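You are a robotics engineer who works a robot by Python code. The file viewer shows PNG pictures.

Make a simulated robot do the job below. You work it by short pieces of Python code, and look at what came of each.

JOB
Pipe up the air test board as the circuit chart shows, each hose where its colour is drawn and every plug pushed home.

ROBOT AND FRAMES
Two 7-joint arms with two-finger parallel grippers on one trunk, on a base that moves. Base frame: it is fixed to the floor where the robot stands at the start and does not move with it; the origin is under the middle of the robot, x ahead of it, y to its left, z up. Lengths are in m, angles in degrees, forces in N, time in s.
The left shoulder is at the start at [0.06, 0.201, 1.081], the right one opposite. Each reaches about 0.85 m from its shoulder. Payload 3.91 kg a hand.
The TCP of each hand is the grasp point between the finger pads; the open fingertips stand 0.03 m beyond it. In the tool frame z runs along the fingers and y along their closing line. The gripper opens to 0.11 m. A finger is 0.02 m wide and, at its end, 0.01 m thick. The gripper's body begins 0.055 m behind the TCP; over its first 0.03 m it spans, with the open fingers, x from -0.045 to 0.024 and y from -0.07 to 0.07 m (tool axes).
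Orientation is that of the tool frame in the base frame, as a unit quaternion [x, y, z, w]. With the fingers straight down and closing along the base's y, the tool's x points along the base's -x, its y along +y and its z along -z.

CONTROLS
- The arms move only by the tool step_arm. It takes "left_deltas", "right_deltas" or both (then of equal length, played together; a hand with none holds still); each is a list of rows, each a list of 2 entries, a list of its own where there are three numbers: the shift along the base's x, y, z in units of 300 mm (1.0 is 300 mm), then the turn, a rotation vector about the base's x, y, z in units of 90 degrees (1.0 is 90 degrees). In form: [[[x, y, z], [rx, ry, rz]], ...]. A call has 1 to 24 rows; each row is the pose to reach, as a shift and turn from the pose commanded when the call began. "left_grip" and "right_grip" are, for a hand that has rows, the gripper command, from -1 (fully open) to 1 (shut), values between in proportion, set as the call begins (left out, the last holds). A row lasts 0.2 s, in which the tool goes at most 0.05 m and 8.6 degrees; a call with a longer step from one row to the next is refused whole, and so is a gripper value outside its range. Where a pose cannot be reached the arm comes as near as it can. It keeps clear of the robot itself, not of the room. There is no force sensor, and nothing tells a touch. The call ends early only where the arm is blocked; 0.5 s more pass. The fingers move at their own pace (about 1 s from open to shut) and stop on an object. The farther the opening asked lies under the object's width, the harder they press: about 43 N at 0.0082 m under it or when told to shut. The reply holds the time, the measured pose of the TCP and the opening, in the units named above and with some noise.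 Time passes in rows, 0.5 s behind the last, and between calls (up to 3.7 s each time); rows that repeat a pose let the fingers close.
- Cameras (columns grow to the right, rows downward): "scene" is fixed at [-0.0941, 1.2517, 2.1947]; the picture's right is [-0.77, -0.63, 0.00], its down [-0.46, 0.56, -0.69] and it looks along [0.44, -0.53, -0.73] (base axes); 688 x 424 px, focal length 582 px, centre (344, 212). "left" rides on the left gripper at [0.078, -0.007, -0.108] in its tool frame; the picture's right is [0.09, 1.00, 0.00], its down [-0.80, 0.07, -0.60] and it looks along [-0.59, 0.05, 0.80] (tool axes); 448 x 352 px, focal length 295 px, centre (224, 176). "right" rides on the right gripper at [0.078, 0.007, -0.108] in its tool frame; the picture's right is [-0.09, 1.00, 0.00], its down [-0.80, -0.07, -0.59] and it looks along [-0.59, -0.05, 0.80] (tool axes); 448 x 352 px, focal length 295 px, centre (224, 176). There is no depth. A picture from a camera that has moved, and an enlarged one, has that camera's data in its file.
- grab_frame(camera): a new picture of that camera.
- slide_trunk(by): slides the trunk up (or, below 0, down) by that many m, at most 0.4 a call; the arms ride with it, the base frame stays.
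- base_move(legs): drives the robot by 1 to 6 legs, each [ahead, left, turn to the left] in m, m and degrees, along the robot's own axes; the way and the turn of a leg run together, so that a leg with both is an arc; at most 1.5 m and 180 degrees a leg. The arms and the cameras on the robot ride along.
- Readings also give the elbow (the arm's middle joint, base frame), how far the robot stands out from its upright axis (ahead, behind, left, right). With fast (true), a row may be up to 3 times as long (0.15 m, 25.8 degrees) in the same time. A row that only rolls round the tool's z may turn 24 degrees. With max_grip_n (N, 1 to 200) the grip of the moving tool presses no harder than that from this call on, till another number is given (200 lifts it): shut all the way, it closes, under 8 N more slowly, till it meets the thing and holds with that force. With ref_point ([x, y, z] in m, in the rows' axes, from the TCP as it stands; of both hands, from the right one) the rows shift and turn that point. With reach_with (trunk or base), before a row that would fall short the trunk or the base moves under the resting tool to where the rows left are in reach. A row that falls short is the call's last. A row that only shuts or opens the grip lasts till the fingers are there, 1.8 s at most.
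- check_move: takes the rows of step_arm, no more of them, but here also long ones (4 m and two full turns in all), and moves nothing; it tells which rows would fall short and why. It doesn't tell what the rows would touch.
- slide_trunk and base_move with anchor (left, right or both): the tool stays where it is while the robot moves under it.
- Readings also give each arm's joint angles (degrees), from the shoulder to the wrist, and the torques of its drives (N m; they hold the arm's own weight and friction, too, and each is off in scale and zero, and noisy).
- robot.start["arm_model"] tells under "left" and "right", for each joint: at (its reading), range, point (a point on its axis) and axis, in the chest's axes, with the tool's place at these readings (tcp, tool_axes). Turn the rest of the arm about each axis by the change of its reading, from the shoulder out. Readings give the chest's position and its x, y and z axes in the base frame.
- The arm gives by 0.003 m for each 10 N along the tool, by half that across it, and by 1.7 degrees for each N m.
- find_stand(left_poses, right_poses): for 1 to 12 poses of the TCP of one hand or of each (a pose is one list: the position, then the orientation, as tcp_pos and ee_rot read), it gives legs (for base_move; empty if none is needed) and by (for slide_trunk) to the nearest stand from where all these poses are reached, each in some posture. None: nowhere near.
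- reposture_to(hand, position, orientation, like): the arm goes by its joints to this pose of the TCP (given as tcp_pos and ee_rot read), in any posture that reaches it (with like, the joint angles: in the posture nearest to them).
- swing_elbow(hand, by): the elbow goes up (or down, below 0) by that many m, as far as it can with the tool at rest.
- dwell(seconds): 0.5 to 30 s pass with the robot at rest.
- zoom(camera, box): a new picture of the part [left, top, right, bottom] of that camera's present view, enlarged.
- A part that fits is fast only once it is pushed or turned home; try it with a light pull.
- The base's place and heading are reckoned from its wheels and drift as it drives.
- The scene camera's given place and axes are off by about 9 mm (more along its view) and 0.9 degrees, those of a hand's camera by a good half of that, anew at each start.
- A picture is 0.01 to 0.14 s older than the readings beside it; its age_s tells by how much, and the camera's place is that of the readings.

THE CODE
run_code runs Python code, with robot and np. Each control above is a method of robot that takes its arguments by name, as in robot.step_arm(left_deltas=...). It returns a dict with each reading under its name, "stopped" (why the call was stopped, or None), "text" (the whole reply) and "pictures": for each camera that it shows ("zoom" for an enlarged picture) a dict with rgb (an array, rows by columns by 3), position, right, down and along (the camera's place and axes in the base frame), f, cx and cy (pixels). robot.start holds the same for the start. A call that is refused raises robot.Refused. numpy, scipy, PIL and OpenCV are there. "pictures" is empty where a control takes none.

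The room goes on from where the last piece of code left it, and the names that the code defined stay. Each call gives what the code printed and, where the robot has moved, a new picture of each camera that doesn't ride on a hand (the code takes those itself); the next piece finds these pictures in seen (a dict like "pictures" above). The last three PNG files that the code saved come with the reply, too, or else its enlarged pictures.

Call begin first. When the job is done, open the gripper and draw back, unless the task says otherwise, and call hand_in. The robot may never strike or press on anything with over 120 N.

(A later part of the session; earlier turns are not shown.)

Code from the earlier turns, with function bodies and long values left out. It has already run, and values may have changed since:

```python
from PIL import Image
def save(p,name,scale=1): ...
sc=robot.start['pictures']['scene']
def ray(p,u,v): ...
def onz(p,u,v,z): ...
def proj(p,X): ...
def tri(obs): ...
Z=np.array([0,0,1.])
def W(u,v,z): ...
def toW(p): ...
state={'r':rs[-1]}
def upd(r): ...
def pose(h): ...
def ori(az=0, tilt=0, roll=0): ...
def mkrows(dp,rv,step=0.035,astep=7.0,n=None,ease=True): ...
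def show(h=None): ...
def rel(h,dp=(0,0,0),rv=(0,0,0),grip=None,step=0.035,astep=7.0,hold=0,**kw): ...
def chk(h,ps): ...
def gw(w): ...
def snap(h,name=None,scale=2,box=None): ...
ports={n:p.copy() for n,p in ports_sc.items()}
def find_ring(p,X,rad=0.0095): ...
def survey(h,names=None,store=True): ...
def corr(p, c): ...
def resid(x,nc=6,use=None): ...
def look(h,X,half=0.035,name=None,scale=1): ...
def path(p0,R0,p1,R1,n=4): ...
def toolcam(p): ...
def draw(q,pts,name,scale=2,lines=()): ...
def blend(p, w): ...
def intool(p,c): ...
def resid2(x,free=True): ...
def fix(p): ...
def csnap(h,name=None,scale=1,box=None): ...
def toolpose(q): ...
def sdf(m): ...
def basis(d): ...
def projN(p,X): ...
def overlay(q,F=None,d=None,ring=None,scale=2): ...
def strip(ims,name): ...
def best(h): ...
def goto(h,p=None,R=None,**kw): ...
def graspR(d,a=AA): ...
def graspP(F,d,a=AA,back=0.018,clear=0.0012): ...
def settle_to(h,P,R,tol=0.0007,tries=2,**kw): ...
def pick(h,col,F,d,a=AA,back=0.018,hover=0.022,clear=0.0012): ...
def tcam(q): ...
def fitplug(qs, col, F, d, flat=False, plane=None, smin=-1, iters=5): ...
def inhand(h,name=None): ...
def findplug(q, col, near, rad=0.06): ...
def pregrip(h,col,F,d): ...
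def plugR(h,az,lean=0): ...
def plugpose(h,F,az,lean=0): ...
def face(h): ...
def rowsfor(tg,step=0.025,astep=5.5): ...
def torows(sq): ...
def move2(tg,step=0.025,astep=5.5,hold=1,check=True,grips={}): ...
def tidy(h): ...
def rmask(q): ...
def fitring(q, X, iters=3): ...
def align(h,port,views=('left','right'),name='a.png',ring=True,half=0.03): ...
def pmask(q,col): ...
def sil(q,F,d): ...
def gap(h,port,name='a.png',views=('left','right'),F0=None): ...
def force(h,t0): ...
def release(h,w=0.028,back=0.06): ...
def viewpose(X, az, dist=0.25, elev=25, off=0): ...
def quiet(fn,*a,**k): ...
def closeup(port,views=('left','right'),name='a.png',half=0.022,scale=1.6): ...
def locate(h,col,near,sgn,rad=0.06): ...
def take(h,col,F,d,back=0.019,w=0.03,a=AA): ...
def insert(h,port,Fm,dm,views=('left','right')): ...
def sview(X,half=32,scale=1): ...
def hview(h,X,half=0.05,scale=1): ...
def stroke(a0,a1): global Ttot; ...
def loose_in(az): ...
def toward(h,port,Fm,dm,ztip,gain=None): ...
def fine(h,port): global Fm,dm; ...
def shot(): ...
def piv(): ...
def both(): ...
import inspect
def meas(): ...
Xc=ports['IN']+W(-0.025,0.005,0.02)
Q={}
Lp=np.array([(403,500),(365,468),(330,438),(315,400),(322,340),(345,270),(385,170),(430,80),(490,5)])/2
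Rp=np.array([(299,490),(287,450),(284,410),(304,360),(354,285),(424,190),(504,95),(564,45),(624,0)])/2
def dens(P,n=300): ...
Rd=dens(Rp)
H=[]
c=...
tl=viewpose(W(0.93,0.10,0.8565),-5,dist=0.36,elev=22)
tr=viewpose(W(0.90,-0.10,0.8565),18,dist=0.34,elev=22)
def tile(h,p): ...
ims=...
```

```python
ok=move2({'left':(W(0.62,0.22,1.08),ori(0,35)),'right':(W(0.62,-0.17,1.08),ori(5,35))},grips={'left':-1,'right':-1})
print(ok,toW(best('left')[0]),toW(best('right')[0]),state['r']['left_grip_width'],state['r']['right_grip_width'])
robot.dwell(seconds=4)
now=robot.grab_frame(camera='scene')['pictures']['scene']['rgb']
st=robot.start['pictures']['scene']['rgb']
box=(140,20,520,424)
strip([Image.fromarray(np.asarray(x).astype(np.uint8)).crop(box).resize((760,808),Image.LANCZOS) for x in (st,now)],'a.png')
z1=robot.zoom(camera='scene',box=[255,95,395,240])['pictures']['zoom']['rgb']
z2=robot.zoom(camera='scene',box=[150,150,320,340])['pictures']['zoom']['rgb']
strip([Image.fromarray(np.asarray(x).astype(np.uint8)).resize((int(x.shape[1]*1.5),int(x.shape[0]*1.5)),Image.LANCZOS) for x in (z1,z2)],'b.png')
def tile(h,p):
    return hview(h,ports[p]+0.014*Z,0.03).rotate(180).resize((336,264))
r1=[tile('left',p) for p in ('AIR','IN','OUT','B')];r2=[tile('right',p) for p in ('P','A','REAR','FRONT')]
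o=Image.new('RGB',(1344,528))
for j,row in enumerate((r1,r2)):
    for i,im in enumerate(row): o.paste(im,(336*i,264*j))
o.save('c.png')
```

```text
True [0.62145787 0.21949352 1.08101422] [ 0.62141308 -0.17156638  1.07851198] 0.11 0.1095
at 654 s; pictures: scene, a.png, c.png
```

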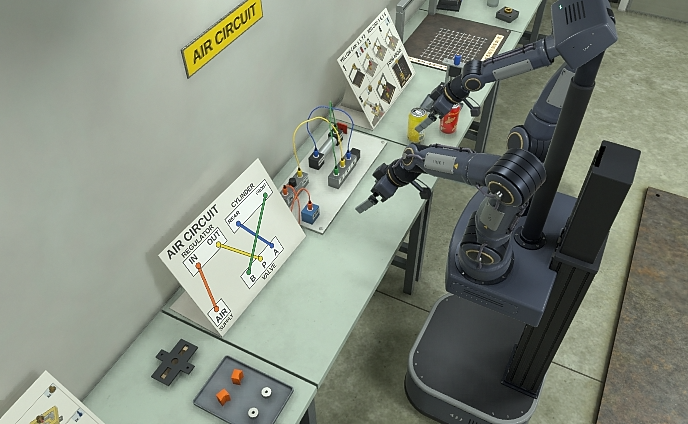

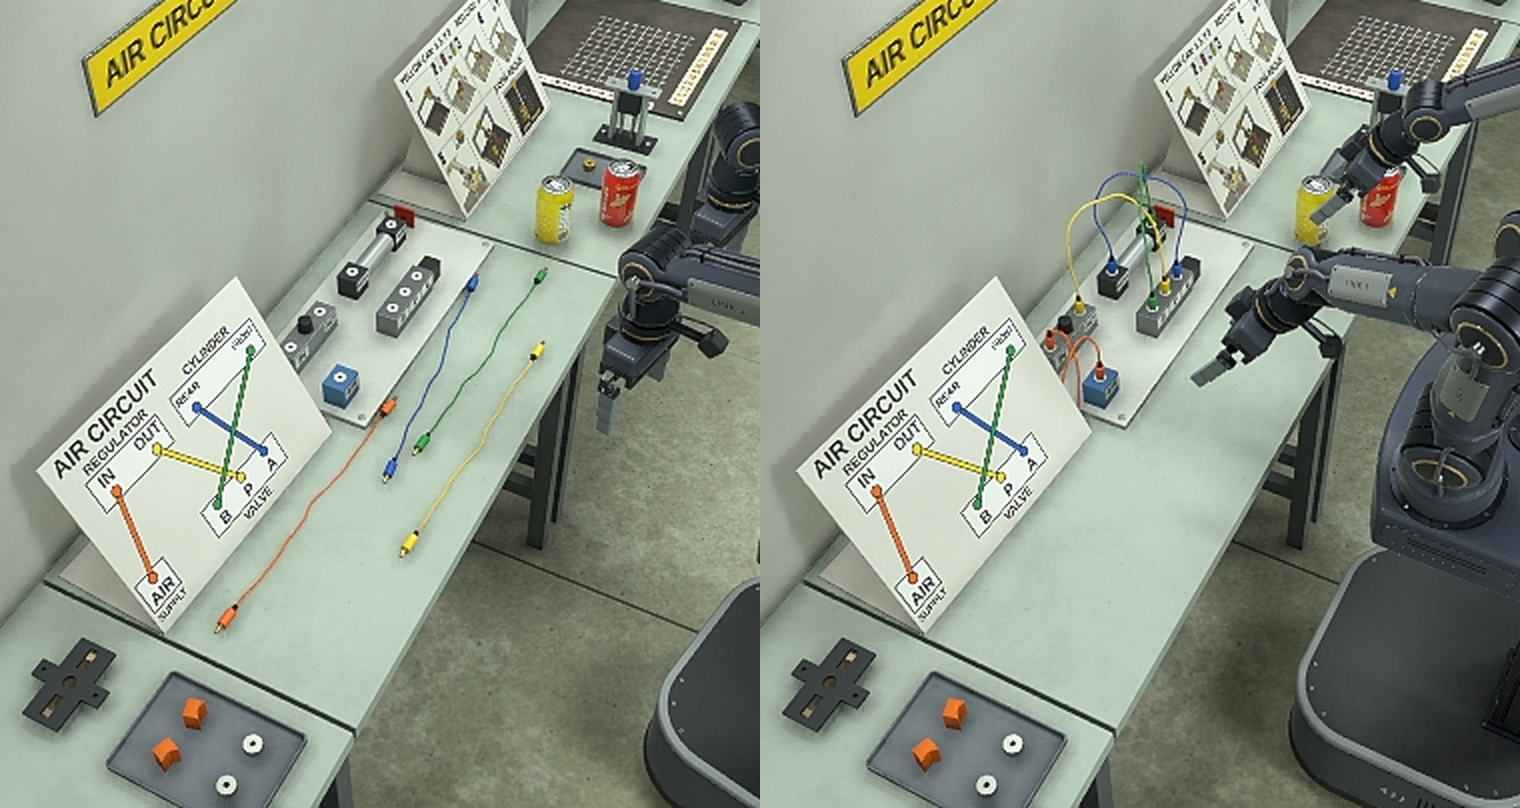

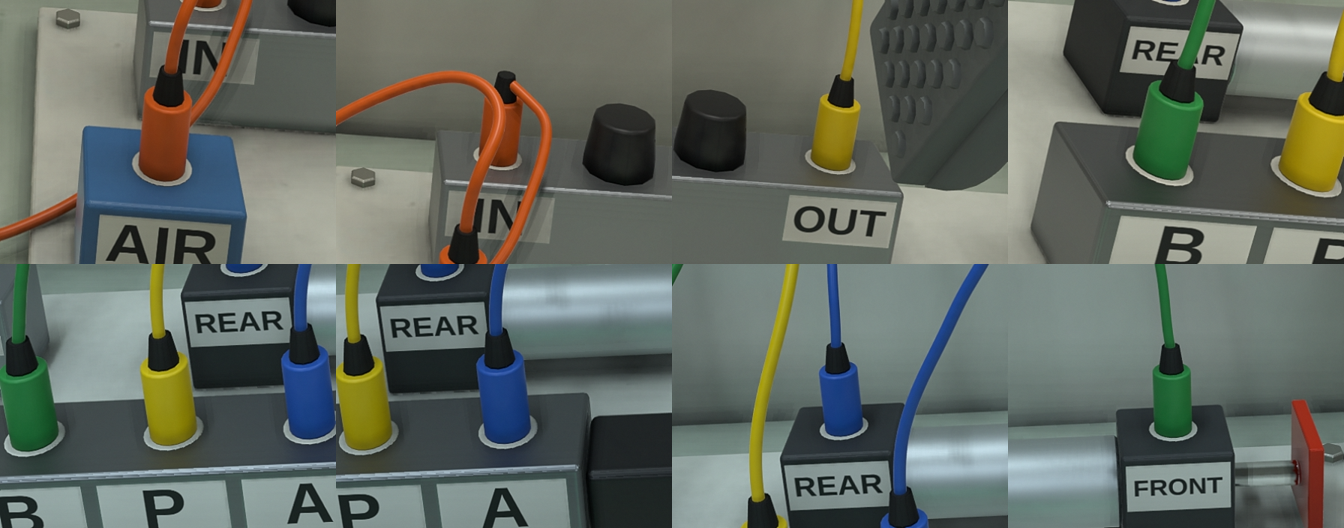

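Request:
hand_in()

```text
Handed in.
```

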